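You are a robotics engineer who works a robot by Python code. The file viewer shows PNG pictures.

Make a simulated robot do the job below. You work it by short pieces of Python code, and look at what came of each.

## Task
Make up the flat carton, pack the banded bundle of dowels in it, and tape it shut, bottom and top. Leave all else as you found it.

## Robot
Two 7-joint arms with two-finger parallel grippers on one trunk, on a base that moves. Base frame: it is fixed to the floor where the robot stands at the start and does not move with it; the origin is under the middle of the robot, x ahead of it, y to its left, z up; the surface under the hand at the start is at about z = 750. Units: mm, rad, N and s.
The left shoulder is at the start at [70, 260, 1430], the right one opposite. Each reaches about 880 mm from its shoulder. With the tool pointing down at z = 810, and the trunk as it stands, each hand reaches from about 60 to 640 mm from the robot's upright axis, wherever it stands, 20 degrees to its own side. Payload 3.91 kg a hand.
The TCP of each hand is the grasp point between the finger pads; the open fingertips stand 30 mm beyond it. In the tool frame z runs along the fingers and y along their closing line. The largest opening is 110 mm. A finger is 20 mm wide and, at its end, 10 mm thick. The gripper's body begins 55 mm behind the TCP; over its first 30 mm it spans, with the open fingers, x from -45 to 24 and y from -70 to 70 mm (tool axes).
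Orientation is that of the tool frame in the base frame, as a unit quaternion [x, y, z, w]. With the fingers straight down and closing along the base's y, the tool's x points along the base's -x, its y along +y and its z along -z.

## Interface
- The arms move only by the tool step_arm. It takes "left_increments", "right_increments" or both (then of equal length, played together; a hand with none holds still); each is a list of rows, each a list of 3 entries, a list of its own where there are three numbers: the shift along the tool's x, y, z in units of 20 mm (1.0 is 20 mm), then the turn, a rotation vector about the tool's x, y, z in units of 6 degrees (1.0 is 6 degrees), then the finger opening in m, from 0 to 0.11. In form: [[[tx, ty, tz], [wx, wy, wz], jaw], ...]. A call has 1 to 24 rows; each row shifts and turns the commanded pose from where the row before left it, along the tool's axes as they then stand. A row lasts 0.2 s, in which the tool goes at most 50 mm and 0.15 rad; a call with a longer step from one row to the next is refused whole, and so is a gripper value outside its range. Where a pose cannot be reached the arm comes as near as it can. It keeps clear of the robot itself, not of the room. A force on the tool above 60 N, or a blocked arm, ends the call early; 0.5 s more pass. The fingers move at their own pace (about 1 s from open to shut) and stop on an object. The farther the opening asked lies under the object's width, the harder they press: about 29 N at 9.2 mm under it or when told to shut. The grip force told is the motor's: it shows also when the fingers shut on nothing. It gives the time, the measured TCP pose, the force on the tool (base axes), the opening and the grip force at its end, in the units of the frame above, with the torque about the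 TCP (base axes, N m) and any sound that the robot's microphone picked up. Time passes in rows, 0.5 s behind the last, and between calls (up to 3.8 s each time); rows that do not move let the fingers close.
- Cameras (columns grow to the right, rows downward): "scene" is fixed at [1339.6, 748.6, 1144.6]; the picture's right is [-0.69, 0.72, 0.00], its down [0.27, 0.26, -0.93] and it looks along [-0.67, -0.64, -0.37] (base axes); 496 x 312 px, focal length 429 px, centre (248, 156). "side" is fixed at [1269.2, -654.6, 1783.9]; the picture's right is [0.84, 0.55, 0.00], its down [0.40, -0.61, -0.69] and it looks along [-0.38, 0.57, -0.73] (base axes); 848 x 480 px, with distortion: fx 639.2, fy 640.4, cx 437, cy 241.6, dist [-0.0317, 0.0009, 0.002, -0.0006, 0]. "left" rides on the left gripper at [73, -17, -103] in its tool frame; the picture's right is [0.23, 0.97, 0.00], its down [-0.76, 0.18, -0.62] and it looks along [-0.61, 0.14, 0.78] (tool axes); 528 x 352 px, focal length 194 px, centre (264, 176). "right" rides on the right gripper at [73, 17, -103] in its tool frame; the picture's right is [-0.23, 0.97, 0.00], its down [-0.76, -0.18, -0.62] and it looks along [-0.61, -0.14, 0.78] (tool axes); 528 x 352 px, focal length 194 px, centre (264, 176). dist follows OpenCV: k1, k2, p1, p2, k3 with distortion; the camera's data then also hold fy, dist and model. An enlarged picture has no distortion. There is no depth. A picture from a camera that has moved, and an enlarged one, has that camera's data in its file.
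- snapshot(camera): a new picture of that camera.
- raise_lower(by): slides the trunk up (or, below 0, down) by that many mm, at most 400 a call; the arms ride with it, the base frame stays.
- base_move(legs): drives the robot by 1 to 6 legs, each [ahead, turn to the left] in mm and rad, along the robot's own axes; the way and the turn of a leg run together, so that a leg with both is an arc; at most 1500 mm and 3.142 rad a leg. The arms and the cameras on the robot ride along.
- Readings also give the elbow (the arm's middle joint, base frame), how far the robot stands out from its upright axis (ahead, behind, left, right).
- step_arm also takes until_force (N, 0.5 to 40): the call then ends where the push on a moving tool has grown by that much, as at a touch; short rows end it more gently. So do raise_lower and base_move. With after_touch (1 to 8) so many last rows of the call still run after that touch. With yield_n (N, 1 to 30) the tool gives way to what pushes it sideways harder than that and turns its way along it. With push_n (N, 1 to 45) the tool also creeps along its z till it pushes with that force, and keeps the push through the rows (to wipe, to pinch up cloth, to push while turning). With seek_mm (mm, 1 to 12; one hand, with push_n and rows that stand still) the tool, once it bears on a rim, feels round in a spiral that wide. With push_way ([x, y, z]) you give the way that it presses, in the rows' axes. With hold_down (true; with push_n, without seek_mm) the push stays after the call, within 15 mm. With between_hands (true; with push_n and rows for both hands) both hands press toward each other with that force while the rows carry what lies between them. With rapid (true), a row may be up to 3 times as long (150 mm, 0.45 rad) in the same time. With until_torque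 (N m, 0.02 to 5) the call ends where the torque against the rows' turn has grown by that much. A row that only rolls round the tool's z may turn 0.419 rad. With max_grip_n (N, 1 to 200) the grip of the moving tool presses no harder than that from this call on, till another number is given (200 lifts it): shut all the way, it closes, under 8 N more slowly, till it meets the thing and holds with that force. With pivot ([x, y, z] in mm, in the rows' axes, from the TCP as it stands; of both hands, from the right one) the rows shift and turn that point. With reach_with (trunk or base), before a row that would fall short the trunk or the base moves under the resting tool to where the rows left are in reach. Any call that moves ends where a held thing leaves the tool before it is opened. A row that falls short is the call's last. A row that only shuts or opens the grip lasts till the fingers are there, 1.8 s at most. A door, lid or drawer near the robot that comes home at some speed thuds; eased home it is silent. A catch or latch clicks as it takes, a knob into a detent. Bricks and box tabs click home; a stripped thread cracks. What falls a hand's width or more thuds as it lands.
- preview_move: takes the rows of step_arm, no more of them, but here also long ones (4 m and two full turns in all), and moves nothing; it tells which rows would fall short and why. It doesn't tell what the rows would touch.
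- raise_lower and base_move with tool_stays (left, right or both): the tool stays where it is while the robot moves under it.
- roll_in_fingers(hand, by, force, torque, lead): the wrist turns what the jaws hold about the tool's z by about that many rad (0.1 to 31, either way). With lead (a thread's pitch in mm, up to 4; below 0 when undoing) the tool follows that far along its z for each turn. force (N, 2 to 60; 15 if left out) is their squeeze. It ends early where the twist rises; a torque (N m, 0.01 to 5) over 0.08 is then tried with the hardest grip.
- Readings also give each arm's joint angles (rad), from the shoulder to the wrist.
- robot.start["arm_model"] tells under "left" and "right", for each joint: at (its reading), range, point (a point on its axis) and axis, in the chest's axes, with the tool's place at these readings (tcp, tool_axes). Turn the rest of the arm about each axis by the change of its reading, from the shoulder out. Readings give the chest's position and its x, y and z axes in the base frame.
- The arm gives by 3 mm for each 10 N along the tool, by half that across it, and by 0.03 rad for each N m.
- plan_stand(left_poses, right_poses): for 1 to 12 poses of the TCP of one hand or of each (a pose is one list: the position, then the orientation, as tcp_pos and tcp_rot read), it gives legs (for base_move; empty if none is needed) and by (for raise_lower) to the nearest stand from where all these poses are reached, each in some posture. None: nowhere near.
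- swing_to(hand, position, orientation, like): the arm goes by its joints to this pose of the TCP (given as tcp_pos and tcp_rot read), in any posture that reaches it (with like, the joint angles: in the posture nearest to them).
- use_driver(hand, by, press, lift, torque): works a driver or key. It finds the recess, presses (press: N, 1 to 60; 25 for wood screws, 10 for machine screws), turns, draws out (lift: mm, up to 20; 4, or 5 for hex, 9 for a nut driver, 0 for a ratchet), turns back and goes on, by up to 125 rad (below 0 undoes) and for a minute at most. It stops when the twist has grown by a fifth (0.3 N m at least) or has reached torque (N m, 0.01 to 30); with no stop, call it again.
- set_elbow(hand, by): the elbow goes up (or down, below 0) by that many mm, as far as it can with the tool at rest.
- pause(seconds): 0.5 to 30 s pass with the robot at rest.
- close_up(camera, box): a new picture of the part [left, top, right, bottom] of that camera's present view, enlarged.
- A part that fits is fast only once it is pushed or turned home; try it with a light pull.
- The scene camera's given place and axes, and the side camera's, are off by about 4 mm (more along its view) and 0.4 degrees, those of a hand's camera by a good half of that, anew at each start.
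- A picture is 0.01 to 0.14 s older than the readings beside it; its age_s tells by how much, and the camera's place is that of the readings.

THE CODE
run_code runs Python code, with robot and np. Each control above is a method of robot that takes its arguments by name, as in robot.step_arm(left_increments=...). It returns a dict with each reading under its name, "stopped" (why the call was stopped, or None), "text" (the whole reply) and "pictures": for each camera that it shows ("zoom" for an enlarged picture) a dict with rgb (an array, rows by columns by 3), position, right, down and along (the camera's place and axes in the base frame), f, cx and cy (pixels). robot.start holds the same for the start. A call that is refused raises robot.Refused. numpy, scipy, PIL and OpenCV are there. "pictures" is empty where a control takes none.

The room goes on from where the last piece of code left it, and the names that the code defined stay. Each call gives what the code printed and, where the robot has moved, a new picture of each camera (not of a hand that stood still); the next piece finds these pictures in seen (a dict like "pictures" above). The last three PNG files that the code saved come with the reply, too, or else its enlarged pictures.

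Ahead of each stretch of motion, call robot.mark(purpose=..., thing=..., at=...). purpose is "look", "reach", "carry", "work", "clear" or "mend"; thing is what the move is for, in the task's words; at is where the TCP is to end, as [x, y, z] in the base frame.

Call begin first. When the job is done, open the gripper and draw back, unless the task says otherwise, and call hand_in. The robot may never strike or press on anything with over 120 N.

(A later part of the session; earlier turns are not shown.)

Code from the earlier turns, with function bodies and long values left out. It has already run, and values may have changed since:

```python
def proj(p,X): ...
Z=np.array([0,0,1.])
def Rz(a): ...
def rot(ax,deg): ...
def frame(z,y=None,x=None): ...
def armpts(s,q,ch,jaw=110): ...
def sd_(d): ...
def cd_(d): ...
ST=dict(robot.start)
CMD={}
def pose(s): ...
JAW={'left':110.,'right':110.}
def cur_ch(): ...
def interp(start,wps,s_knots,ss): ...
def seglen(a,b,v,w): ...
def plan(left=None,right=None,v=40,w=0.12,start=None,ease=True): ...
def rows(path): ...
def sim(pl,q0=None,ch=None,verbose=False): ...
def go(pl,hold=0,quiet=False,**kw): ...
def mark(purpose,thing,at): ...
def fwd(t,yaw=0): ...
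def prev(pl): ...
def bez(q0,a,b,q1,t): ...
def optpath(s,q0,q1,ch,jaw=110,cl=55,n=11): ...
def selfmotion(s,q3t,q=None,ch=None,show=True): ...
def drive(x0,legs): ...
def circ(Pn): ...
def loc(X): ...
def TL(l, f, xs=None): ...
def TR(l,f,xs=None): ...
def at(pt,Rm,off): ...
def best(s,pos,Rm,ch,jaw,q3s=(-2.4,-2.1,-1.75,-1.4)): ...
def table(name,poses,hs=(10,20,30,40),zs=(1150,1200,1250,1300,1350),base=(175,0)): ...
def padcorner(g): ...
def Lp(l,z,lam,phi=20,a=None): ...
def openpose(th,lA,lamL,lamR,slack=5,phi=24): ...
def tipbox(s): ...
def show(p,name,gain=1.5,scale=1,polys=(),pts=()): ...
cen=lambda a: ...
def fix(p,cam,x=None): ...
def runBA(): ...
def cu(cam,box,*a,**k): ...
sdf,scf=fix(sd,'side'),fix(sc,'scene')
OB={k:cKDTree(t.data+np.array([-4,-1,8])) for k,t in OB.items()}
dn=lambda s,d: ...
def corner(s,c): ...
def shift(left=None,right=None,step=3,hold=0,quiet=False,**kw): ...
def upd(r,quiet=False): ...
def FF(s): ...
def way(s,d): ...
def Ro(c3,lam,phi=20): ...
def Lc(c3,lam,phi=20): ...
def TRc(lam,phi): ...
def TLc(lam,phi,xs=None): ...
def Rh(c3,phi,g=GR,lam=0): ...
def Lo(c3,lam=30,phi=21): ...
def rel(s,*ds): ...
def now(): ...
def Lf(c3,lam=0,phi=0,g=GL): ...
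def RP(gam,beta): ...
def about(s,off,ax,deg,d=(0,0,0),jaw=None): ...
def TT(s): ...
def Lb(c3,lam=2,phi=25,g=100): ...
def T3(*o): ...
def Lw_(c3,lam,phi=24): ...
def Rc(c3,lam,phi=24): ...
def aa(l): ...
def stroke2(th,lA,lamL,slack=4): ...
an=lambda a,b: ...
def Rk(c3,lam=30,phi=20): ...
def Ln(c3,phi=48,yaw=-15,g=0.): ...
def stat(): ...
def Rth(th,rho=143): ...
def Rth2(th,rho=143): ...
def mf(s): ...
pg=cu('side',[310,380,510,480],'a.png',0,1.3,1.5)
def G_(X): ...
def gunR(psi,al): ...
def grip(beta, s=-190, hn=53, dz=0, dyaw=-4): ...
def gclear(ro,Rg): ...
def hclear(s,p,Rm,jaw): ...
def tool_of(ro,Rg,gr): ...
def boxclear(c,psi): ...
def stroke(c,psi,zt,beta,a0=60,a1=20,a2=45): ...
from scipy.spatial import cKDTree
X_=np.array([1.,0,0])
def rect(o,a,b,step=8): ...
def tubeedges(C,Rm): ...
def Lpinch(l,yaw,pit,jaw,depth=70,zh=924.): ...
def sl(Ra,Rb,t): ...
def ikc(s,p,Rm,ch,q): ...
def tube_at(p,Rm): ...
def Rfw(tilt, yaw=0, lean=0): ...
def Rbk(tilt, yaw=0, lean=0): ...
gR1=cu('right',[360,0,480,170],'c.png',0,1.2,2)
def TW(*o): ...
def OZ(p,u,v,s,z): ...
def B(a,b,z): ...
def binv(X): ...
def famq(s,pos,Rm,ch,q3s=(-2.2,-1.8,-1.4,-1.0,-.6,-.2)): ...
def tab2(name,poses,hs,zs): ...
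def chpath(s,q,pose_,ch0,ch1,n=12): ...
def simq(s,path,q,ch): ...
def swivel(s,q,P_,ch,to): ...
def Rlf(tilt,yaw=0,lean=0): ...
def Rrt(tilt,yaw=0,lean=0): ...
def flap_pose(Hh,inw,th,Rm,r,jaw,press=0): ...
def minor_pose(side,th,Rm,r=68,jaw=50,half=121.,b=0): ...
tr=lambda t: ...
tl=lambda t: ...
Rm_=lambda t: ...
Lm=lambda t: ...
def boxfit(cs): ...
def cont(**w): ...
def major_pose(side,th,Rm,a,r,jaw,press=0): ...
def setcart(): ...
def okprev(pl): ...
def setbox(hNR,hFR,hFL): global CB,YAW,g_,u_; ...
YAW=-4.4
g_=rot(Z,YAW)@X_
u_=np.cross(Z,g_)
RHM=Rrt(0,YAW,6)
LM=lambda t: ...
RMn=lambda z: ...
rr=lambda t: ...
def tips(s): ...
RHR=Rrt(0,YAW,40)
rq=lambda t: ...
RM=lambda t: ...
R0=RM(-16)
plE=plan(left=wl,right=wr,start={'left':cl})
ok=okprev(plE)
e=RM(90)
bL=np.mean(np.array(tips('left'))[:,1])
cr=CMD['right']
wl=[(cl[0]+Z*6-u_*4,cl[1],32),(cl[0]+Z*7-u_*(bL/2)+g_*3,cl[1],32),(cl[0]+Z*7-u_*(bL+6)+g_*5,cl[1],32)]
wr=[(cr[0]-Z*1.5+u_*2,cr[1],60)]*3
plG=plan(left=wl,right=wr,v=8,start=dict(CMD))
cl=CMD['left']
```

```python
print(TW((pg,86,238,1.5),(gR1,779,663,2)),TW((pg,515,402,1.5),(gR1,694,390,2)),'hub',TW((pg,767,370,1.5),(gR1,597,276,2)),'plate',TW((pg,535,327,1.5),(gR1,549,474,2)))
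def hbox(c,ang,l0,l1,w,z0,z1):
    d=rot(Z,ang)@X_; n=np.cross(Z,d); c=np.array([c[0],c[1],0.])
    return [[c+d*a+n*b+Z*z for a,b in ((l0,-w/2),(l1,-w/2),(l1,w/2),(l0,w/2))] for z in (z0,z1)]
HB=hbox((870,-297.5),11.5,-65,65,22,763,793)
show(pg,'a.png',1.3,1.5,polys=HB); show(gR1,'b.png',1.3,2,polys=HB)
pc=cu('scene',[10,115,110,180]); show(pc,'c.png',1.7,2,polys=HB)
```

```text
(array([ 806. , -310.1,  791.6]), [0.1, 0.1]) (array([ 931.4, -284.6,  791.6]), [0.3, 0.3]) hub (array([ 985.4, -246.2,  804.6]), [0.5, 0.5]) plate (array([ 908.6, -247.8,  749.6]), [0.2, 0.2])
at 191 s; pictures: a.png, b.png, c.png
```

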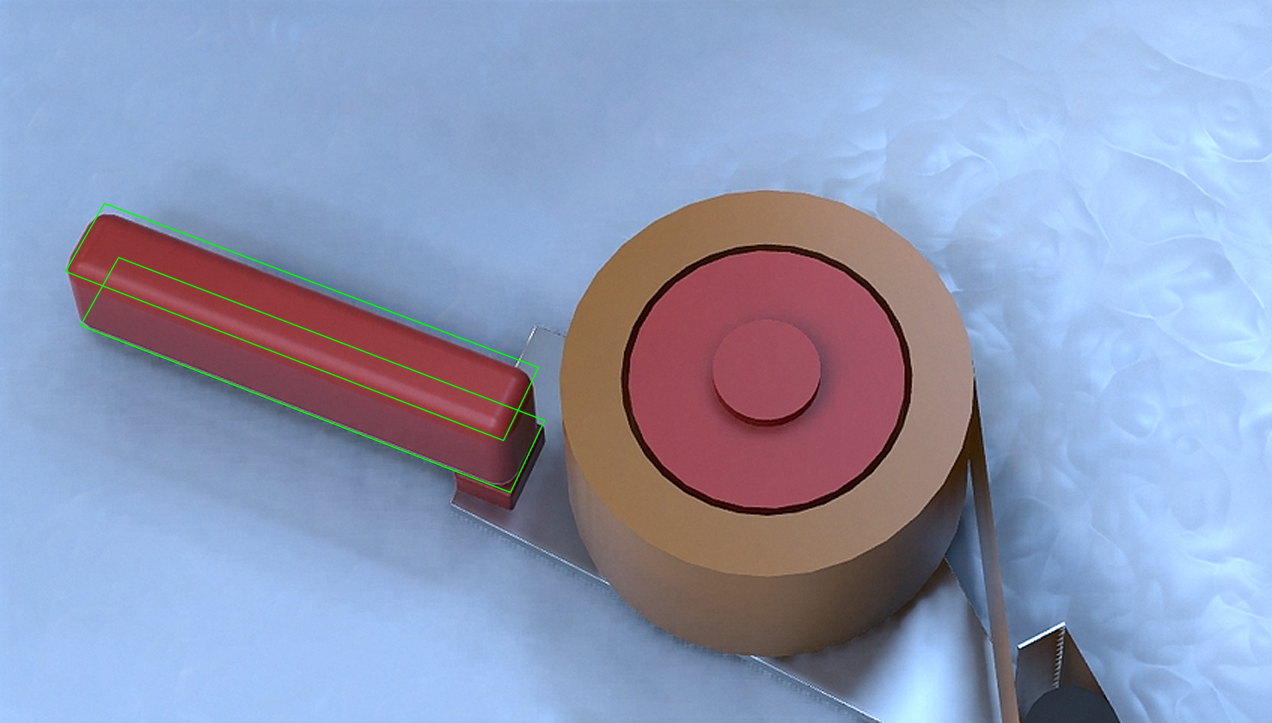

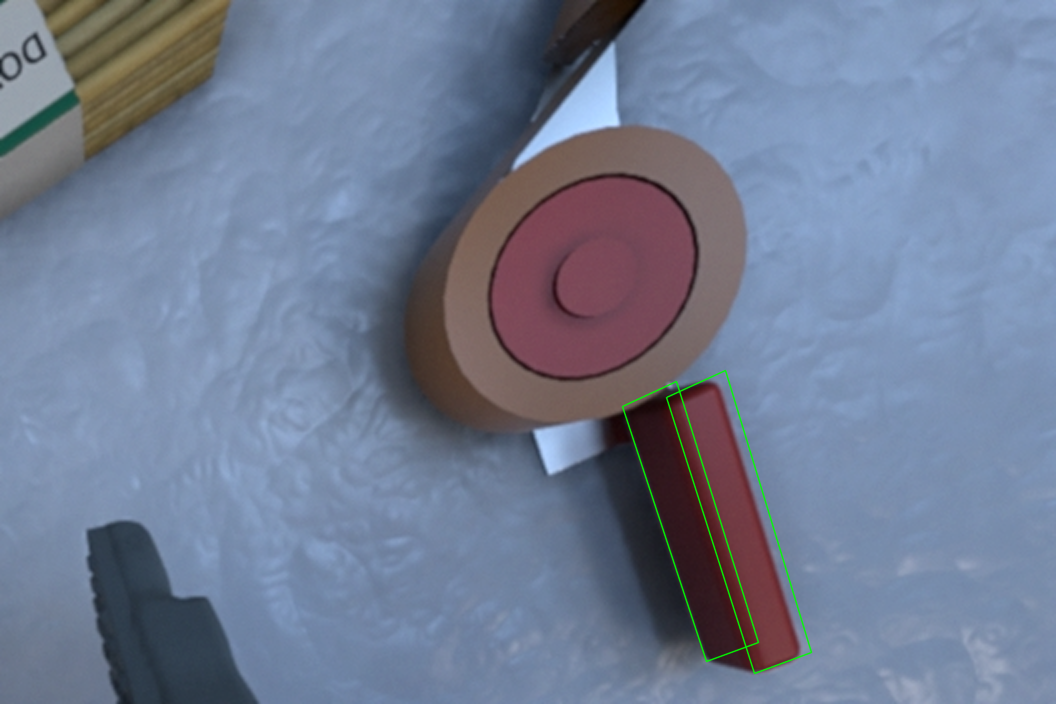

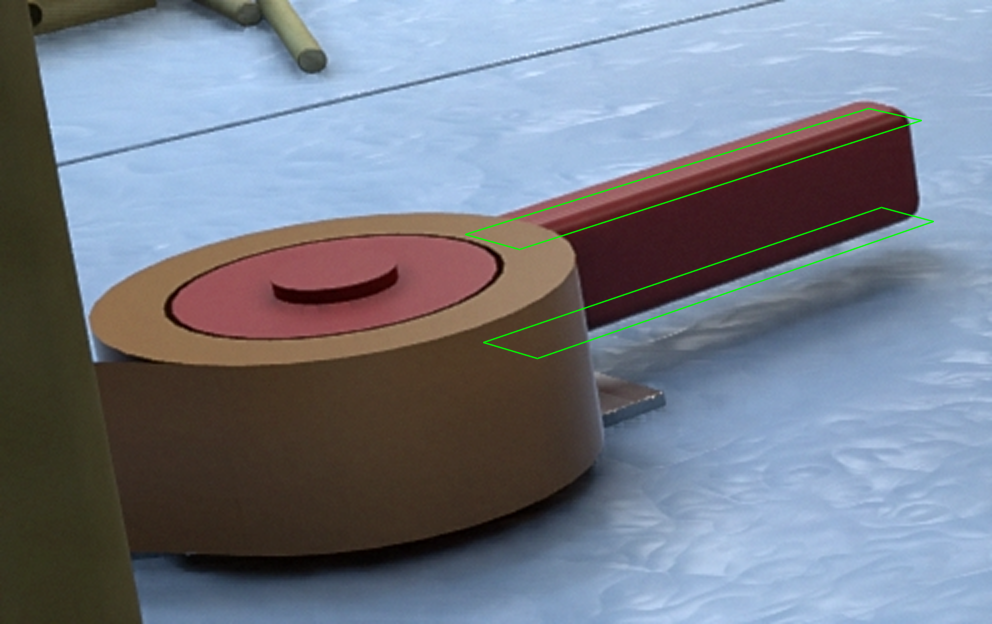

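```python
gx=rot(Z,11.5)@X_; gn=np.cross(Z,gx); H0=np.array([870.,-298,779.5]); Rg0=np.array([gx,gn,Z]).T
BETA=52
RG=frame(cd_(BETA)*gx-sd_(BETA)*Z,x=sd_(BETA)*gx+cd_(BETA)*Z); PG=H0+gx*32+Z*6.5
def setclosed(zt):
    OB['carton']=cKDTree(np.vstack([rect(B(-122,sy*86,750),g_*244,Z*(zt-750)) for sy in (-1,1)]+[rect(B(sx*122,-86,750),u_*172,Z*(zt-750)) for sx in (-1,1)]+[rect(B(-122,-86,zt),g_*244,u_*172)]))
setclosed(938)
cr=CMD['right']
wr=[(cr[0]+Z*30-u_*16,cr[1],60),(np.array([850,-40,990.]),sl(cr[1],RG,.45),56),(PG-RG[:,2]*60+np.array([14,45,90]),sl(cr[1],RG,.85),52),(PG-RG[:,2]*30+Z*42,RG,50)]
plH=plan(right=wr,start={'right':cr}); qH=sim(plH,verbose=True); okprev(plH)
qH['left']=ST['left_joint angles']
sim(plan(right=[(PG,RG,50)],start={'right':wr[-1]},v=20),q0=qH)
```

```text
    [809. 117. 987.] [ 1.31  0.5  -1.65  1.36 -0.66  0.05  1.22] 0 {'board': 112, 'bottle': 192, 'mallet': 304, 'gun': 318, 'dowels': 283, 'carton': 21, 'table': 209}
    [812.  99. 993.] [ 1.35  0.53 -1.67  1.38 -0.69  0.06  1.17] 0 {'board': 113, 'bottle': 209, 'mallet': 324, 'gun': 310, 'dowels': 281, 'carton': 25, 'table': 213}
    [816.  82. 993.] [ 1.38  0.55 -1.72  1.39 -0.72  0.07  1.07] 0 {'board': 116, 'bottle': 226, 'mallet': 341, 'gun': 301, 'dowels': 276, 'carton': 22, 'table': 210}
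    [820.  64. 993.] [ 1.42  0.56 -1.76  1.4  -0.75  0.07  0.98] 0 {'board': 120, 'bottle': 245, 'mallet': 359, 'gun': 293, 'dowels': 272, 'carton': 28, 'table': 208}
    [825.  47. 992.] [ 1.45  0.57 -1.81  1.41 -0.77  0.07  0.88] 0 {'board': 125, 'bottle': 265, 'mallet': 378, 'gun': 287, 'dowels': 269, 'carton': 38, 'table': 205}
    [831.  29. 992.] [ 1.48  0.58 -1.85  1.42 -0.78  0.06  0.78] 0 {'board': 130, 'bottle': 286, 'mallet': 395, 'gun': 282, 'dowels': 266, 'carton': 46, 'table': 203}
    [837.  10. 991.] [ 1.51  0.6  -1.89  1.43 -0.79  0.05  0.68] 0 {'board': 136, 'bottle': 309, 'mallet': 411, 'gun': 278, 'dowels': 264, 'carton': 57, 'table': 202}
    [842. -10. 991.] [ 1.54  0.61 -1.94  1.45 -0.8   0.02  0.58] 0 {'board': 141, 'bottle': 333, 'mallet': 428, 'gun': 266, 'dowels': 263, 'carton': 71, 'table': 201}
    [848. -32. 990.] [ 1.57  0.64 -1.98  1.47 -0.8  -0.01  0.47] 0 {'board': 147, 'bottle': 353, 'mallet': 446, 'gun': 245, 'dowels': 264, 'carton': 87, 'table': 200}
    [853. -56. 989.] [ 1.59  0.67 -2.02  1.5  -0.8  -0.04  0.36] 0 {'board': 151, 'bottle': 372, 'mallet': 467, 'gun': 223, 'dowels': 264, 'carton': 108, 'table': 198}
    [859. -86. 985.] [ 1.6   0.71 -2.07  1.53 -0.78 -0.09  0.24] 0 {'board': 155, 'bottle': 396, 'mallet': 492, 'gun': 199, 'dowels': 264, 'carton': 133, 'table': 194}
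    [ 863. -118.  978.] [ 1.61  0.76 -2.11  1.55 -0.74 -0.13  0.1 ] 0 {'board': 158, 'bottle': 424, 'mallet': 520, 'gun': 174, 'dowels': 264, 'carton': 163, 'table': 188}
    [ 868. -153.  969.] [ 1.62  0.81 -2.16  1.57 -0.69 -0.18 -0.05] 0 {'board': 160, 'bottle': 450, 'mallet': 549, 'gun': 152, 'dowels': 263, 'carton': 195, 'table': 179}
    [ 872. -186.  958.] [ 1.61  0.87 -2.21  1.58 -0.63 -0.23 -0.2 ] 0 {'board': 150, 'bottle': 472, 'mallet': 578, 'gun': 134, 'dowels': 262, 'carton': 228, 'table': 169}
    [ 875. -217.  945.] [ 1.57  0.92 -2.22  1.57 -0.56 -0.28 -0.38] 0 {'board': 136, 'bottle': 491, 'mallet': 605, 'gun': 119, 'dowels': 260, 'carton': 258, 'table': 158}
    [ 878. -243.  931.] [ 1.53  0.97 -2.22  1.56 -0.48 -0.32 -0.56] 0 {'board': 121, 'bottle': 507, 'mallet': 626, 'gun': 102, 'dowels': 259, 'carton': 279, 'table': 145}
    [ 880. -263.  914.] [ 1.47  1.   -2.22  1.54 -0.38 -0.36 -0.73] 0 {'board': 106, 'bottle': 518, 'mallet': 637, 'gun': 87, 'dowels': 259, 'carton': 294, 'table': 131}
    [ 882. -279.  889.] [ 1.38  1.   -2.22  1.48 -0.24 -0.38 -0.9 ] 0 {'board': 90, 'bottle': 527, 'mallet': 645, 'gun': 64, 'dowels': 259, 'carton': 307, 'table': 108}
    [ 883. -290.  864.] [ 1.29  0.99 -2.22  1.42 -0.12 -0.38 -1.03] 0 {'board': 73, 'bottle': 533, 'mallet': 650, 'gun': 45, 'dowels': 259, 'carton': 319, 'table': 85}
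    [ 883. -295.  852.] [ 1.25  0.98 -2.22  1.38 -0.06 -0.38 -1.09] 0 {'board': 61, 'bottle': 536, 'mallet': 653, 'gun': 31, 'dowels': 260, 'carton': 324, 'table': 73}
sim right 20 rows err 0 margin 0.35 {'board': 61, 'bottle': 192, 'mallet': 304, 'gun': 31, 'dowels': 259, 'carton': 21, 'table': 73} end [ 1.25  0.98 -2.22  1.38 -0.06 -0.38 -1.09]
   arm-arm 12
preview: every row is in reach
sim right 5 rows err 0 margin 0.35 {'board': 43, 'bottle': 536, 'mallet': 644, 'gun': 6, 'dowels': 242, 'carton': 319, 'table': 8} end [ 1.07  0.82 -2.21  1.06  0.03 -0.25 -1.04]
   arm-arm 384
at 191 s; pictures: scene, side
```

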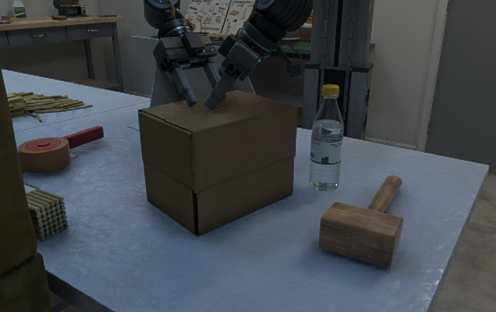

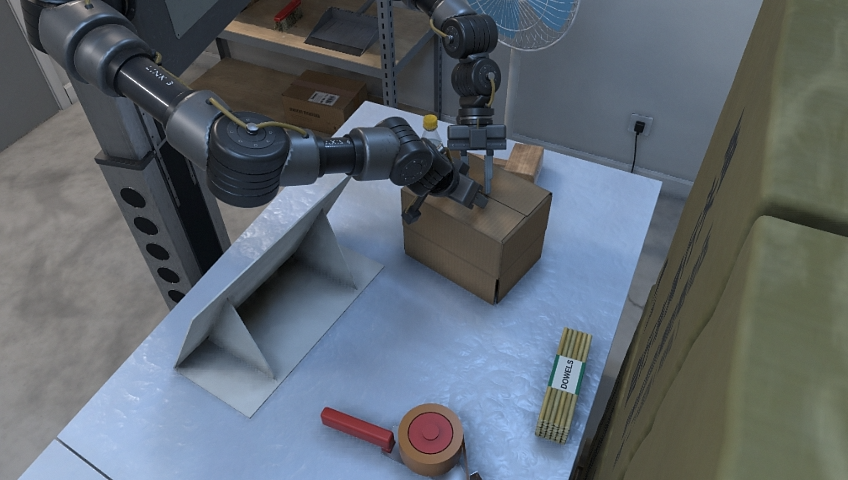

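```python
def holdL(n,rows_=2):
    c=CMD['left']; r=robot.step_arm(left_increments=[[[0,0,0],[0,0,0],JAW['left']/1000]]*rows_,push_n=n,push_way=way('left',-Z),hold_down=True); upd(r); return r
r=holdL(14)
mark('reach','tape gun',PG)
r=go(plH); print(tips('left')); now()
gR2=cu('right',[130,0,400,180],'a.png',0,1.3,2.2)
pb=cu('scene',[100,20,380,260],'b.png',0,1.7,2.5)
```

```text
l [811.6 176.2 968.2] F [ 0.  -1.3 13.7] T [-0.21 -0.04 -0.01] gap 31.0 0.3 q [ 1.29 -0.01 -1.59  0.75 -0.82  0.18  1.  ]
r [812.2 128.1 966.9] F [0.3 1.4 5.4] T [0.12 0.1  0.01] gap 60.1 0.1 q [ 1.28  0.46 -1.66  1.28 -0.63  0.08  1.19]
  | left_mean force: [0.11, -1.63, 11.71] / right_mean force: [0.32, 1.02, 6.71]
l [811.7 177.2 968.4] F [-2.1 -0.3 13.3] T [-0.17  0.01 -0.03] gap 31.1 0.9 q [ 1.3  -0.01 -1.59  0.74 -0.83  0.18  1.  ]
r [ 886.6 -296.5  854.7] F [-0.5  0.   1.1] T [ 0.01  0.02 -0.04] gap 50.4 0.0 q [ 1.21  1.   -2.12  1.38 -0.1  -0.37 -1.14]
   err r [ 3.3 -1.2  3.1] 0.2 deg
[[-8.4, -14.8, 938.4], [-16.2, -21.2, 938.4], [15.6, 4.9, 938.4], [23.3, 11.3, 938.4]]
{'left': {'board': 164, 'bottle': 74, 'mallet': 223, 'gun': 404, 'dowels': 294, 'carton': 2, 'table': 190}, 'right': {'board': 65, 'bottle': 540, 'mallet': 656, 'gun': 34, 'dowels': 258, 'carton': 326, 'table': 77}}
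at 196 s; pictures: scene, right, side, a.png, b.png
```

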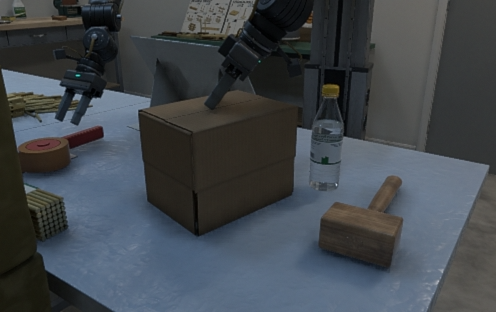

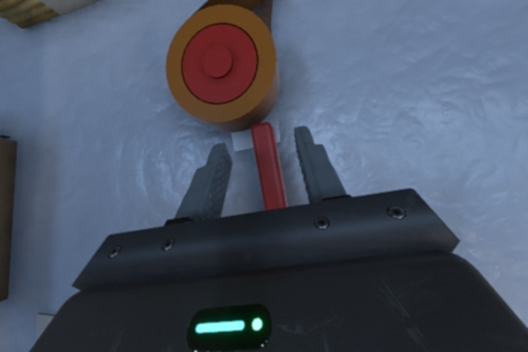

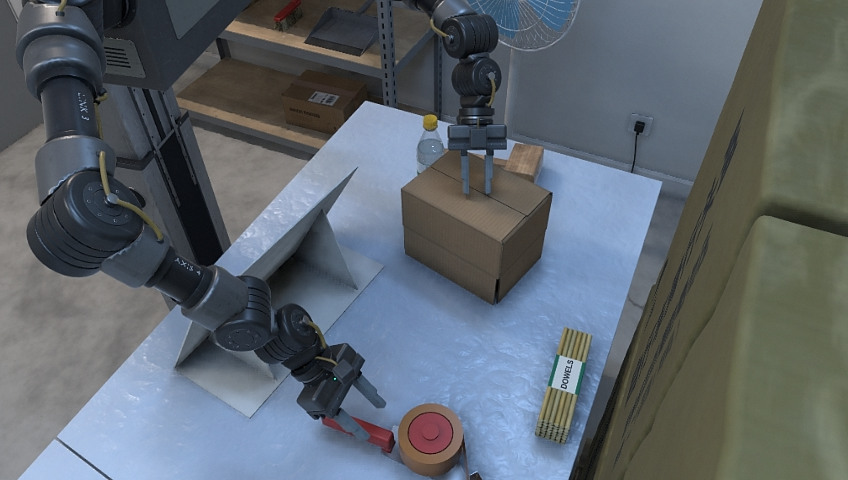

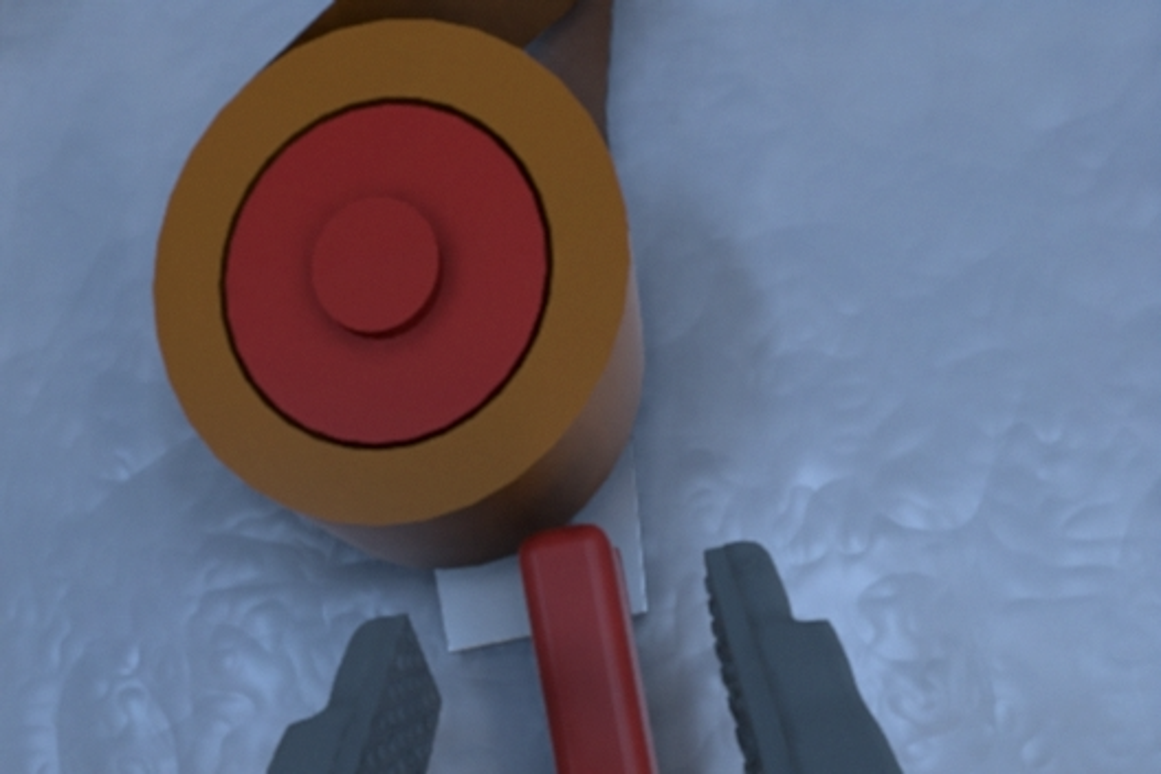

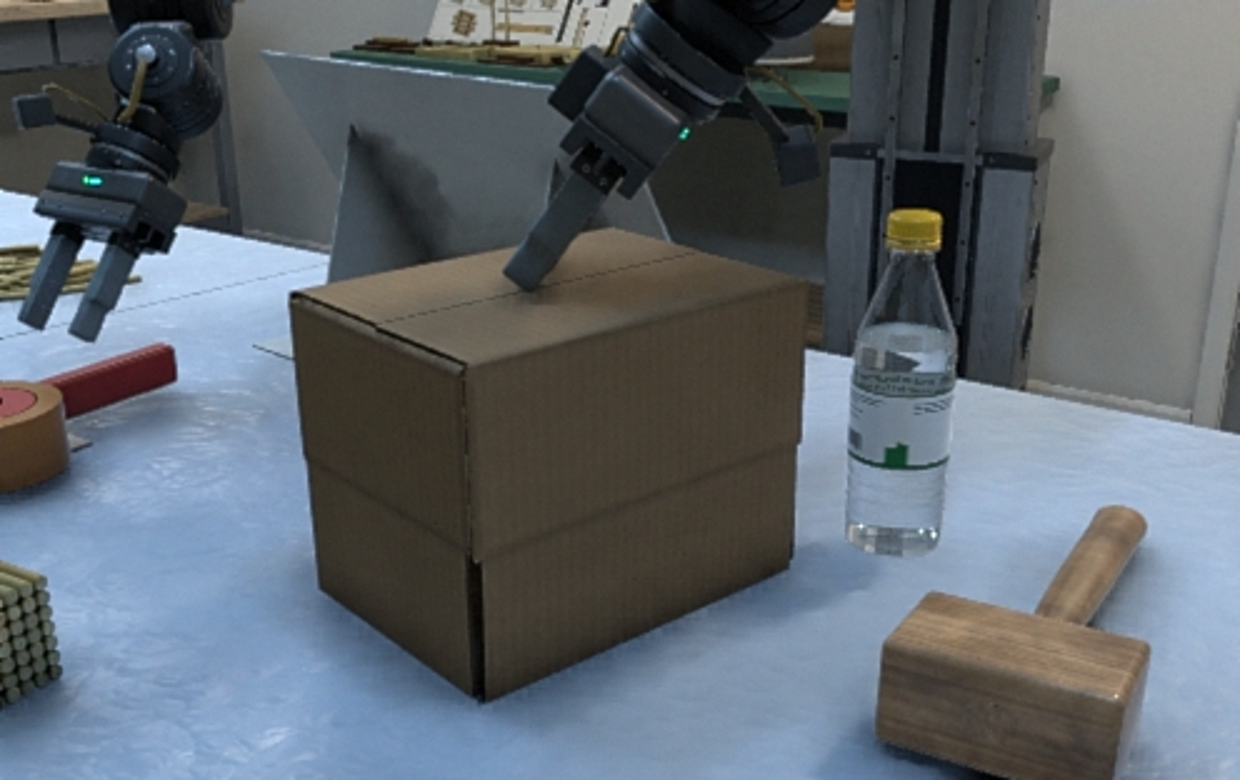

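```python
def Hc(X): d=np.array(X)-H0; return np.array([d@gx,d@gn,d[2]]).round(1)
print(Hc(OZ(gR2,563,533,2.2,793)),Hc(OZ(gR2,603,770,2.2,793)),'hub',Hc(OZ(gR2,376,264,2.2,806)),'plate',Hc(OZ(gR2,447,651,2.2,752)),Hc(OZ(gR2,646,610,2.2,752)))
r=go(plan(right=[(PG-RG[:,2]*12+Z*8,RG,42),(PG,RG,36)],v=22))
r=go({'right':[(*pose('right'),36),(*pose('right'),0)]})
PGm,RGm=pose('right'); print(Hc(PGm))
gR3=cu('right',[130,0,400,180],'a.png',0,1.3,2.2); pg2=cu('side',[290,340,510,480],'b.png',0,1.3,1.5)
```

```text
[61.5  1.2 13.5] [ 7.8  1.8 13.5] hub [122.4  29.   26.5] plate [ 47.3  43.8 -27.5] [ 47.5 -12.6 -27.5]
l [811.8 177.2 968.4] F [-2.6 -0.8 13.6] T [-0.13  0.   -0.04] gap 31.1 0.2 q [ 1.3  -0.01 -1.59  0.74 -0.83  0.18  1.  ]
r [ 902.3 -290.   783.3] F [0.1 0.5 0.1] T [ 0.01 -0.02  0.01] gap 35.6 0.0 q [ 1.03  0.83 -2.09  1.06 -0.   -0.26 -1.1 ]
   err r [ 0.9  1.6 -2.7] 0.3 deg
l [811.8 177.2 968.4] F [-2.1  0.2 13.5] T [-0.11 -0.01  0.  ] gap 31.1 0.2 q [ 1.3  -0.01 -1.59  0.75 -0.83  0.18  1.  ]
r [ 902.  -289.9  783.1] F [ 0.2 -0.1 -0.3] T [-0.01 -0.09 -0.01] gap 21.9 29.2 q [ 1.03  0.83 -2.09  1.06 -0.   -0.26 -1.1 ]
  | left_mean force: [-2.54, -0.41, 13.23] / right_mean force: [0.01, -0.31, 0.25]
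   err r [-0.3  0.1 -0.2] 0.1 deg
[33.   1.6  3.6]
at 198 s; pictures: scene, right, side, a.png, b.png
```

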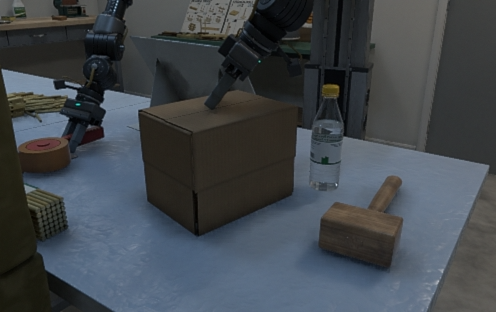

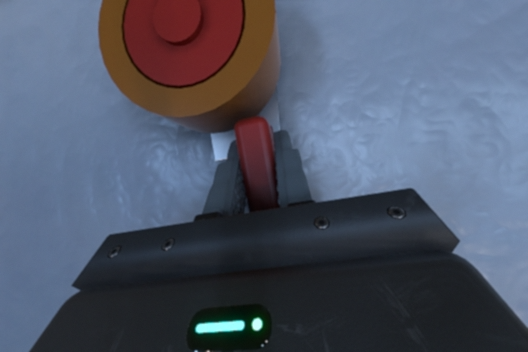

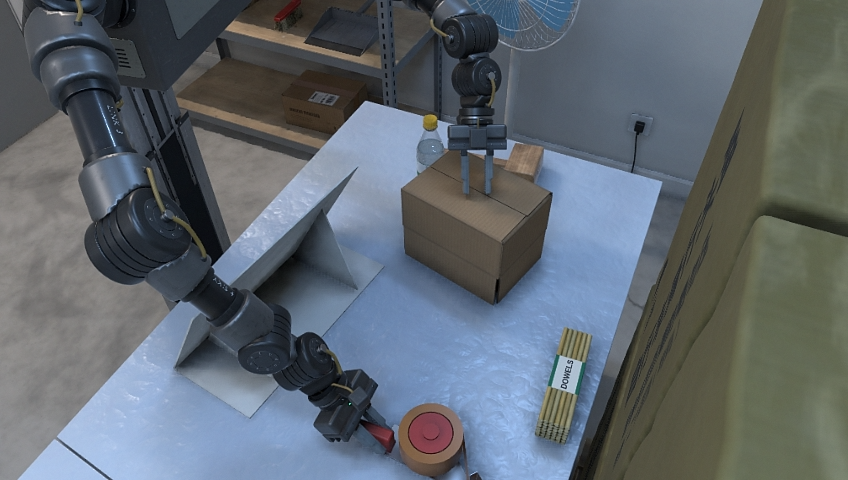

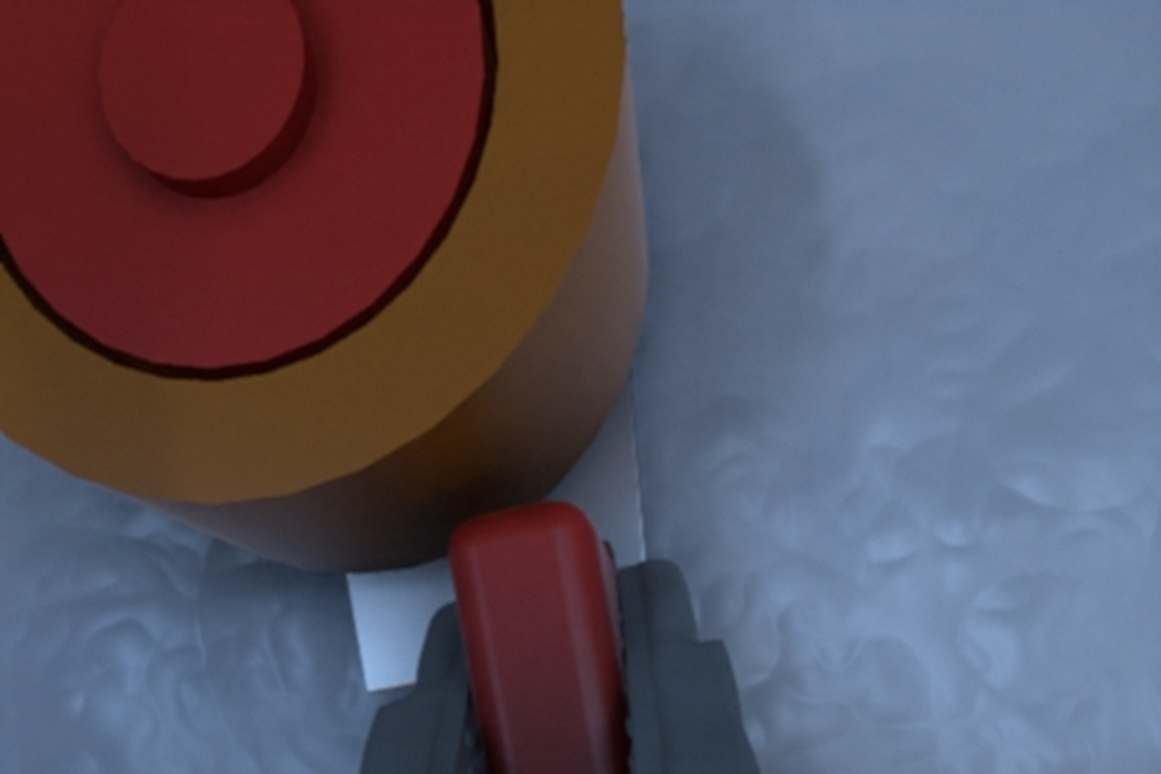

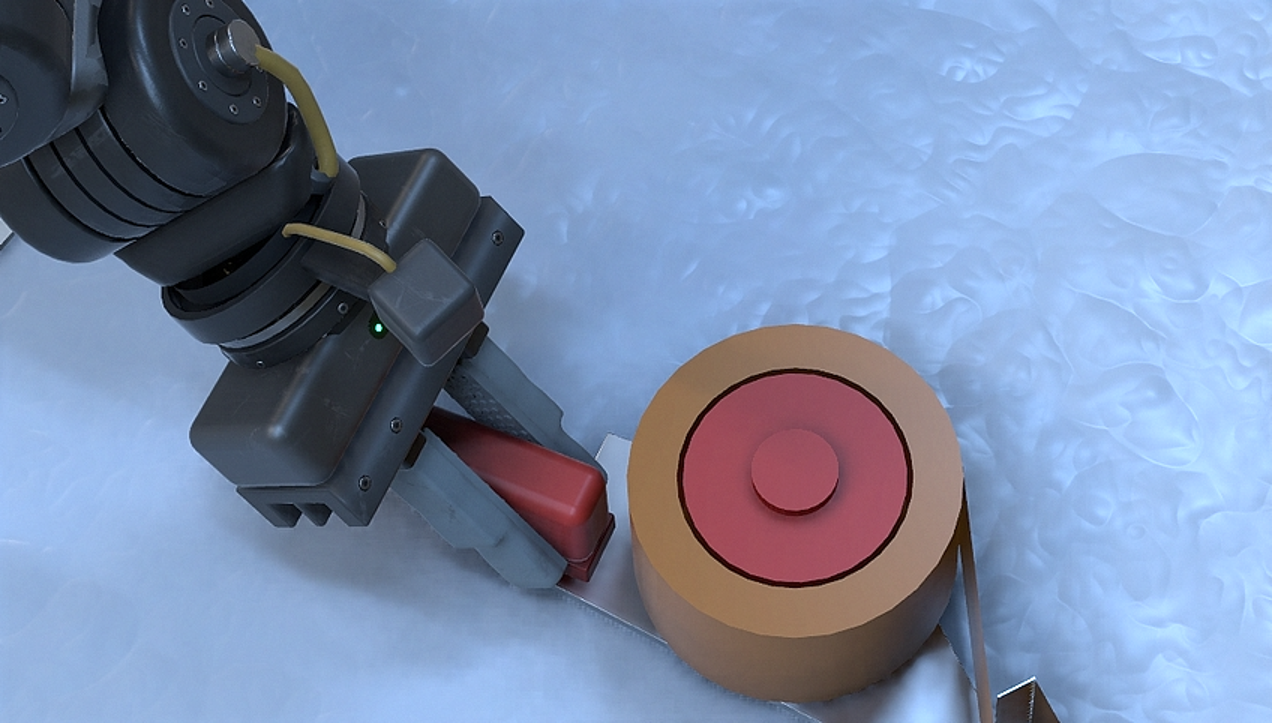

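```python
RO=np.array([1098.,-291,779])
GR=(Rg0.T@(PGm-RO),Rg0.T@RGm); print(GR[0])
def gunRb(al):
    a=cd_(al)*g_-sd_(al)*Z; n=sd_(al)*g_+cd_(al)*Z; return np.array([a,n,np.cross(a,n)]).T
def GP_(a,z,al,b=0): p,Rm=tool_of(B(a,b,z),gunRb(al),GR); return (p,Rm,0)
def gun_of(p,Rm): Rg=Rm@GR[1].T; return p-Rg@GR[0],Rg
GP=[((x,39.5,0),17) for x in np.arange(-170,-281,-12.)]+[((-102+40*cd_(t),67+40*sd_(t),z),16) for t in range(0,360,30) for z in (-12,12)]+[((0,0,z),12.5) for z in (-14,0,14)]
GPp=np.array([a for a,r in GP],float); GPr=np.array([r for a,r in GP],float)
def gsim(pl,qL=None):
    mn={}; A_=armpts('left',np.array(ST['left_joint angles']) if qL is None else qL,cur_ch(),JAW['left']); a=np.array([x[0] for x in A_]); ra=np.array([x[1] for x in A_])
    for p,Rm,j in pl['right'][1:]:
        ro,Rg=gun_of(p,Rm); c=gclear(ro,Rg); P=ro+GPp@Rg.T; c['table']=round((P[:,2]-GPr).min()-750); c['L']=round((np.linalg.norm(a[:,None]-P[None],axis=2)-ra[:,None]-GPr[None]).min())
        for k in c: mn[k]=min(mn.get(k,1e9),c[k])
    print('   gun',mn)
og=OB.pop('gun')
def via(ro,Rm): Rg=Rm@GR[1].T; return (np.array(ro,float)+Rg@GR[0],Rm,0)
S0=GP_(158,890,76)
wr=[(PGm+Z*35,RGm,0),via((1095,-240,880),sl(RGm,S0[1],.15)),via((1040,-40,900),sl(RGm,S0[1],.65)),via(B(166,-50,892),sl(RGm,S0[1],.95)),S0]
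plI=plan(right=wr); qI=sim(plI,verbose=True); gsim(plI); okprev(plI); qI['left']=ST['left_joint angles']
plJ=plan(right=[GP_(134,890,78),GP_(134,940,74),GP_(122,950,70),GP_(60,950,70)],start={'right':S0},v=15); qJ=sim(plJ,q0=qI); gsim(plJ); qJ['left']=qI['left']
qL2=ikc('left',pose('left')[0]+u_*62,pose('left')[1],cur_ch(),np.array(ST['left_joint angles']))[0]; qJ['left']=qL2; print(qL2.round(2))
plK=plan(right=[GP_(-40,950,55),GP_(-122,950,22),GP_(-134,938,15),GP_(-134,885,15),GP_(-134,885,45)],start={'right':GP_(60,950,70)},v=20); qK=sim(plK,q0=qJ,verbose=True); gsim(plK,qL2)
```

```text
0.31 -0.7 ] 0 {'board': 141, 'bottle': 483, 'mallet': 593, 'dowels': 228, 'carton': 239, 'table': 146}
    [ 910. -175.  947.] [ 1.39  0.89 -1.88  1.43 -0.63 -0.26 -0.57] 0 {'board': 162, 'bottle': 475, 'mallet': 582, 'dowels': 229, 'carton': 224, 'table': 167}
    [ 914. -150.  968.] [ 1.42  0.85 -1.84  1.41 -0.71 -0.2  -0.44] 0 {'board': 183, 'bottle': 466, 'mallet': 574, 'dowels': 232, 'carton': 211, 'table': 187}
    [ 919. -124.  986.] [ 1.44  0.81 -1.79  1.37 -0.77 -0.14 -0.33] 0 {'board': 204, 'bottle': 458, 'mallet': 555, 'dowels': 235, 'carton': 186, 'table': 206}
    [ 924.  -97. 1004.] [ 1.45  0.76 -1.75  1.32 -0.82 -0.08 -0.23] 0 {'board': 221, 'bottle': 444, 'mallet': 538, 'dowels': 239, 'carton': 163, 'table': 223}
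    [ 929.  -72. 1020.] [ 1.46  0.71 -1.71  1.26 -0.86 -0.02 -0.13] 0 {'board': 229, 'bottle': 433, 'mallet': 521, 'dowels': 244, 'carton': 143, 'table': 240}
    [ 934.  -47. 1034.] [ 1.47  0.66 -1.67  1.19 -0.88  0.04 -0.04] 0 {'board': 237, 'bottle': 423, 'mallet': 506, 'dowels': 248, 'carton': 128, 'table': 254}
    [ 939.  -22. 1046.] [ 1.47  0.62 -1.63  1.12 -0.9   0.09  0.04] 0 {'board': 238, 'bottle': 415, 'mallet': 492, 'dowels': 252, 'carton': 118, 'table': 266}
    [ 943.    1. 1056.] [ 1.46  0.57 -1.59  1.05 -0.91  0.14  0.11] 0 {'board': 237, 'bottle': 405, 'mallet': 478, 'dowels': 255, 'carton': 111, 'table': 276}
    [ 946.   22. 1063.] [ 1.46  0.53 -1.55  0.98 -0.91  0.18  0.19] 0 {'board': 235, 'bottle': 394, 'mallet': 464, 'dowels': 258, 'carton': 108, 'table': 283}
    [ 948.   41. 1070.] [ 1.44  0.49 -1.51  0.93 -0.91  0.21  0.26] 0 {'board': 232, 'bottle': 385, 'mallet': 453, 'dowels': 262, 'carton': 109, 'table': 291}
    [ 950.   57. 1076.] [ 1.43  0.47 -1.46  0.89 -0.9   0.23  0.34] 0 {'board': 227, 'bottle': 378, 'mallet': 444, 'dowels': 267, 'carton': 112, 'table': 297}
    [ 951.   73. 1082.] [ 1.41  0.45 -1.42  0.86 -0.89  0.24  0.42] 0 {'board': 222, 'bottle': 371, 'mallet': 434, 'dowels': 273, 'carton': 117, 'table': 303}
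    [ 953.   92. 1085.] [ 1.39  0.41 -1.37  0.82 -0.87  0.25  0.49] 0 {'board': 216, 'bottle': 365, 'mallet': 423, 'dowels': 278, 'carton': 122, 'table': 308}
    [ 956.  115. 1087.] [ 1.37  0.36 -1.33  0.75 -0.84  0.26  0.56] 0 {'board': 209, 'bottle': 354, 'mallet': 409, 'dowels': 284, 'carton': 125, 'table': 310}
    [ 961.  142. 1087.] [ 1.37  0.28 -1.32  0.63 -0.81  0.29  0.6 ] 0 {'board': 207, 'bottle': 340, 'mallet': 392, 'dowels': 289, 'carton': 125, 'table': 311}
    [ 964.  159. 1086.] [ 1.38  0.21 -1.33  0.51 -0.79  0.34  0.62] 0 {'board': 209, 'bottle': 333, 'mallet': 381, 'dowels': 294, 'carton': 125, 'table': 310}
sim right 21 rows err 0 margin 0.47 {'board': 51, 'bottle': 333, 'mallet': 381, 'dowels': 228, 'carton': 108, 'table': 27} end [ 1.38  0.21 -1.33  0.51 -0.79  0.34  0.62]
   arm-arm 112
   gun {'board': 126, 'bottle': 322, 'mallet': 290, 'dowels': 83, 'carton': 24, 'table': 23, 'L': 119}
preview: every row is in reach
sim right 12 rows err 0 margin 0.58 {'board': 178, 'bottle': 274, 'mallet': 375, 'dowels': 298, 'carton': 124, 'table': 310} end [ 1.26  0.48 -1.14  1.47 -0.84 -0.24  0.94]
   arm-arm 67
   gun {'board': 245, 'bottle': 235, 'mallet': 271, 'dowels': 157, 'carton': -1, 'table': 127, 'L': 16}
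[ 1.32  0.05 -1.62  0.65 -0.83  0.31  0.92]
    [ 835.  169. 1144.] [ 1.25  0.49 -1.14  1.53 -0.83 -0.29  0.96] 0 {'board': 174, 'bottle': 266, 'mallet': 385, 'dowels': 406, 'carton': 181, 'table': 369}
    [ 815.  170. 1143.] [ 1.23  0.5  -1.15  1.62 -0.82 -0.36  0.98] 0 {'board': 168, 'bottle': 251, 'mallet': 381, 'dowels': 417, 'carton': 180, 'table': 368}
    [ 795.  172. 1142.] [ 1.21  0.51 -1.16  1.71 -0.81 -0.44  1.  ] 0 {'board': 159, 'bottle': 237, 'mallet': 377, 'dowels': 429, 'carton': 179, 'table': 367}
    [ 775.  173. 1140.] [ 1.2   0.51 -1.17  1.79 -0.81 -0.52  1.01] 0 {'board': 144, 'bottle': 223, 'mallet': 373, 'dowels': 441, 'carton': 177, 'table': 365}
    [ 756.  175. 1138.] [ 1.18  0.51 -1.18  1.86 -0.8  -0.6   1.02] 0 {'board': 130, 'bottle': 210, 'mallet': 370, 'dowels': 453, 'carton': 175, 'table': 363}
    [ 736.  176. 1136.] [ 1.17  0.5  -1.2   1.93 -0.79 -0.68  1.03] 0 {'board': 116, 'bottle': 197, 'mallet': 368, 'dowels': 465, 'carton': 173, 'table': 361}
    [ 717.  178. 1133.] [ 1.15  0.49 -1.21  1.99 -0.79 -0.76  1.03] 0 {'board': 104, 'bottle': 186, 'mallet': 366, 'dowels': 477, 'carton': 171, 'table': 359}
    [ 698.  179. 1130.] [ 1.14  0.48 -1.23  2.05 -0.79 -0.84  1.04] 0 {'board': 94, 'bottle': 175, 'mallet': 366, 'dowels': 489, 'carton': 168, 'table': 355}
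    [ 679.  181. 1127.] [ 1.11  0.46 -1.26  2.1  -0.75 -0.95  0.99] 0 {'board': 86, 'bottle': 166, 'mallet': 366, 'dowels': 502, 'carton': 165, 'table': 351}
    [ 660.  182. 1122.] [ 1.08  0.44 -1.29  2.15 -0.69 -1.06  0.9 ] 0 {'board': 79, 'bottle': 157, 'mallet': 366, 'dowels': 515, 'carton': 163, 'table': 345}
    [ 640.  184. 1116.] [ 1.02  0.43 -1.32  2.19 -0.51 -1.17  0.69] 0 {'board': 75, 'bottle': 148, 'mallet': 362, 'dowels': 527, 'carton': 161, 'table': 338}
    [ 620.  185. 1109.] [ 0.97  0.42 -1.51  2.22  0.11 -1.25  0.13] 0 {'board': 66, 'bottle': 141, 'mallet': 353, 'dowels': 534, 'carton': 161, 'table': 329}
    [ 601.  187. 1102.] [ 0.93  0.26 -1.79  2.22  1.23 -1.24 -0.84] 0 {'board': 41, 'bottle': 134, 'mallet': 344, 'dowels': 526, 'carton': 162, 'table': 306}
    [ 583.  188. 1093.] [ 0.71  0.16 -1.65  2.22  1.45 -1.13 -1.34] 0 {'board': 24, 'bottle': 129, 'mallet': 336, 'dowels': 547, 'carton': 164, 'table': 245}
    [ 565.  189. 1083.] [ 0.58  0.12 -1.6   2.22  1.46 -1.02 -1.51] 0 {'board': 45, 'bottle': 126, 'mallet': 327, 'dowels': 573, 'carton': 168, 'table': 216}
    [ 549.  191. 1073.] [ 0.51  0.1  -1.62  2.2   1.46 -0.91 -1.57] 0 {'board': 59, 'bottle': 124, 'mallet': 319, 'dowels': 584, 'carton': 172, 'table': 202}
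    [ 534.  192. 1062.] [ 0.47  0.1  -1.66  2.17  1.45 -0.81 -1.6 ] 0 {'board': 68, 'bottle': 123, 'mallet': 311, 'dowels': 593, 'carton': 176, 'table': 194}
    [ 519.  193. 1050.] [ 0.43  0.09 -1.7   2.13  1.45 -0.71 -1.61] 0 {'board': 76, 'bottle': 124, 'mallet': 303, 'dowels': 601, 'carton': 181, 'table': 187}
    [ 507.  194. 1033.] [ 0.41  0.1  -1.75  2.07  1.43 -0.62 -1.59] 0 {'board': 82, 'bottle': 123, 'mallet': 291, 'dowels': 606, 'carton': 183, 'table': 183}
    [ 506.  194. 1012.] [ 0.41  0.12 -1.78  2.    1.4  -0.58 -1.5 ] 0 {'board': 81, 'bottle': 117, 'mallet': 276, 'dowels': 601, 'carton': 176, 'table': 183}
    [506. 194. 987.] [ 0.4   0.13 -1.81  1.92  1.37 -0.54 -1.39] 0 {'board': 80, 'bottle': 111, 'mallet': 257, 'dowels': 593, 'carton': 168, 'table': 182}
    [506. 194. 973.] [ 0.4   0.14 -1.82  1.87  1.35 -0.53 -1.34] 0 {'board': 80, 'bottle': 110, 'mallet': 248, 'dowels': 590, 'carton': 165, 'table': 170}
    [509. 194. 975.] [ 0.41  0.15 -1.8   1.91  1.32 -0.61 -1.28] 0 {'board': 77, 'bottle': 108, 'mallet': 248, 'dowels': 587, 'carton': 162, 'table': 177}
    [518. 193. 981.] [ 0.44  0.16 -1.76  1.96  1.29 -0.71 -1.21] 0 {'board': 69, 'bottle': 103, 'mallet': 250, 'dowels': 580, 'carton': 155, 'table': 189}
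    [531. 192. 993.] [ 0.49  0.19 -1.73  2.02  1.24 -0.83 -1.12] 0 {'board': 58, 'bottle': 96, 'mallet': 256, 'dowels': 570, 'carton': 145, 'table': 198}
    [ 549.  191. 1012.] [ 0.56  0.22 -1.68  2.09  1.16 -0.97 -0.99] 0 {'board': 42, 'bottle': 91, 'mallet': 269, 'dowels': 561, 'carton': 136, 'table': 213}
    [ 565.  189. 1035.] [ 0.64  0.26 -1.65  2.15  1.03 -1.1  -0.8 ] 0 {'board': 27, 'bottle': 94, 'mallet': 286, 'dowels': 554, 'carton': 135, 'table': 234}
    [ 573.  189. 1049.] [ 0.71  0.3  -1.62  2.18  0.88 -1.17 -0.61] 0 {'board': 18, 'bottle': 99, 'mallet': 297, 'dowels': 549, 'carton': 138, 'table': 250}
sim right 28 rows err 0 margin 0.01 {'board': 18, 'bottle': 91, 'mallet': 248, 'dowels': 406, 'carton': 135, 'table': 170} end [ 0.71  0.3  -1.62  2.18  0.88 -1.17 -0.61]
   arm-arm 73
   gun {'board': 117, 'bottle': 52, 'mallet': 207, 'dowels': 260, 'carton': -1, 'table': 94, 'L': 6}
at 198 s; pictures: scene, side
```

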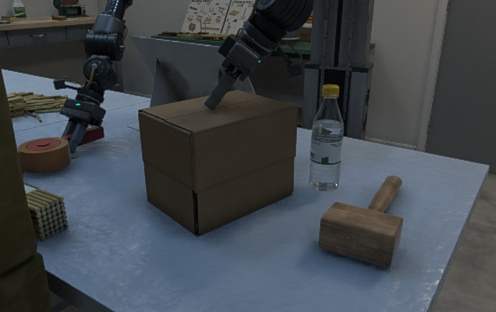

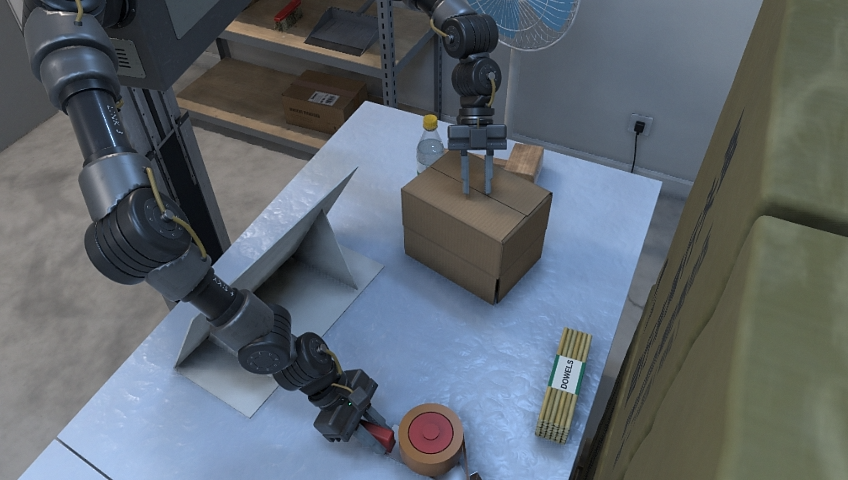

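```python
mark('carry','tape gun',S0[0])
r=go(plI,hold=2); now()
def gunpolys():
    ro,Rg=gun_of(*pose('right')); t=np.linspace(0,360,25)
    return [[ro+Rg@np.array([12*cd_(a),12*sd_(a),z]) for a in t] for z in (-24,24)]+[[ro+Rg@np.array([-102+54*cd_(a),67+54*sd_(a),24]) for a in t]]
def around(cam,X,w):
    p={'side':sdf,'scene':scf}[cam]; u,v=proj(p,np.array(X,float)); h=w*(480/848 if cam=='side' else 312/496)
    return [int(u-w/2),int(v-h/2),int(u+w/2),int(v+h/2)]
ro,Rg=gun_of(*pose('right')); print(binv(ro))
pa=cu('side',around('side',ro+Z*25,160)); show(pa,'a.png',1.4,1.5,polys=gunpolys())
pb=cu('scene',around('scene',ro+Z*25,130)); show(pb,'b.png',1.8,2.5,polys=gunpolys())
gR4=cu('right',[130,0,400,180],'c.png',0,1.3,2.2)
```

```text
l [811.8 177.2 968.4] F [-1.2 -0.7 13.5] T [-0.13  0.    0.  ] gap 31.1 0.5 q [ 1.29 -0.01 -1.59  0.74 -0.82  0.18  0.99]
r [ 963.5  158.3 1086.1] F [ 0.6  0.  -4.1] T [-0.02  0.16  0.02] gap 22.0 29.1 q [ 1.37  0.22 -1.32  0.52 -0.8   0.33  0.6 ]
  | left_mean force: [-2.44, -0.25, 14.14] / right_mean force: [-0.11, 0.09, -4.1]
   err r [-0.5 -0.4  0.2] 0.5 deg
{'left': {'board': 164, 'bottle': 74, 'mallet': 223, 'dowels': 294, 'carton': 3, 'table': 190}, 'right': {'board': 211, 'bottle': 333, 'mallet': 377, 'dowels': 293, 'carton': 122, 'table': 309}}
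[157.3  -1.9 890.2]
at 203 s; pictures: scene, right, side, a.png, b.png, c.png
```

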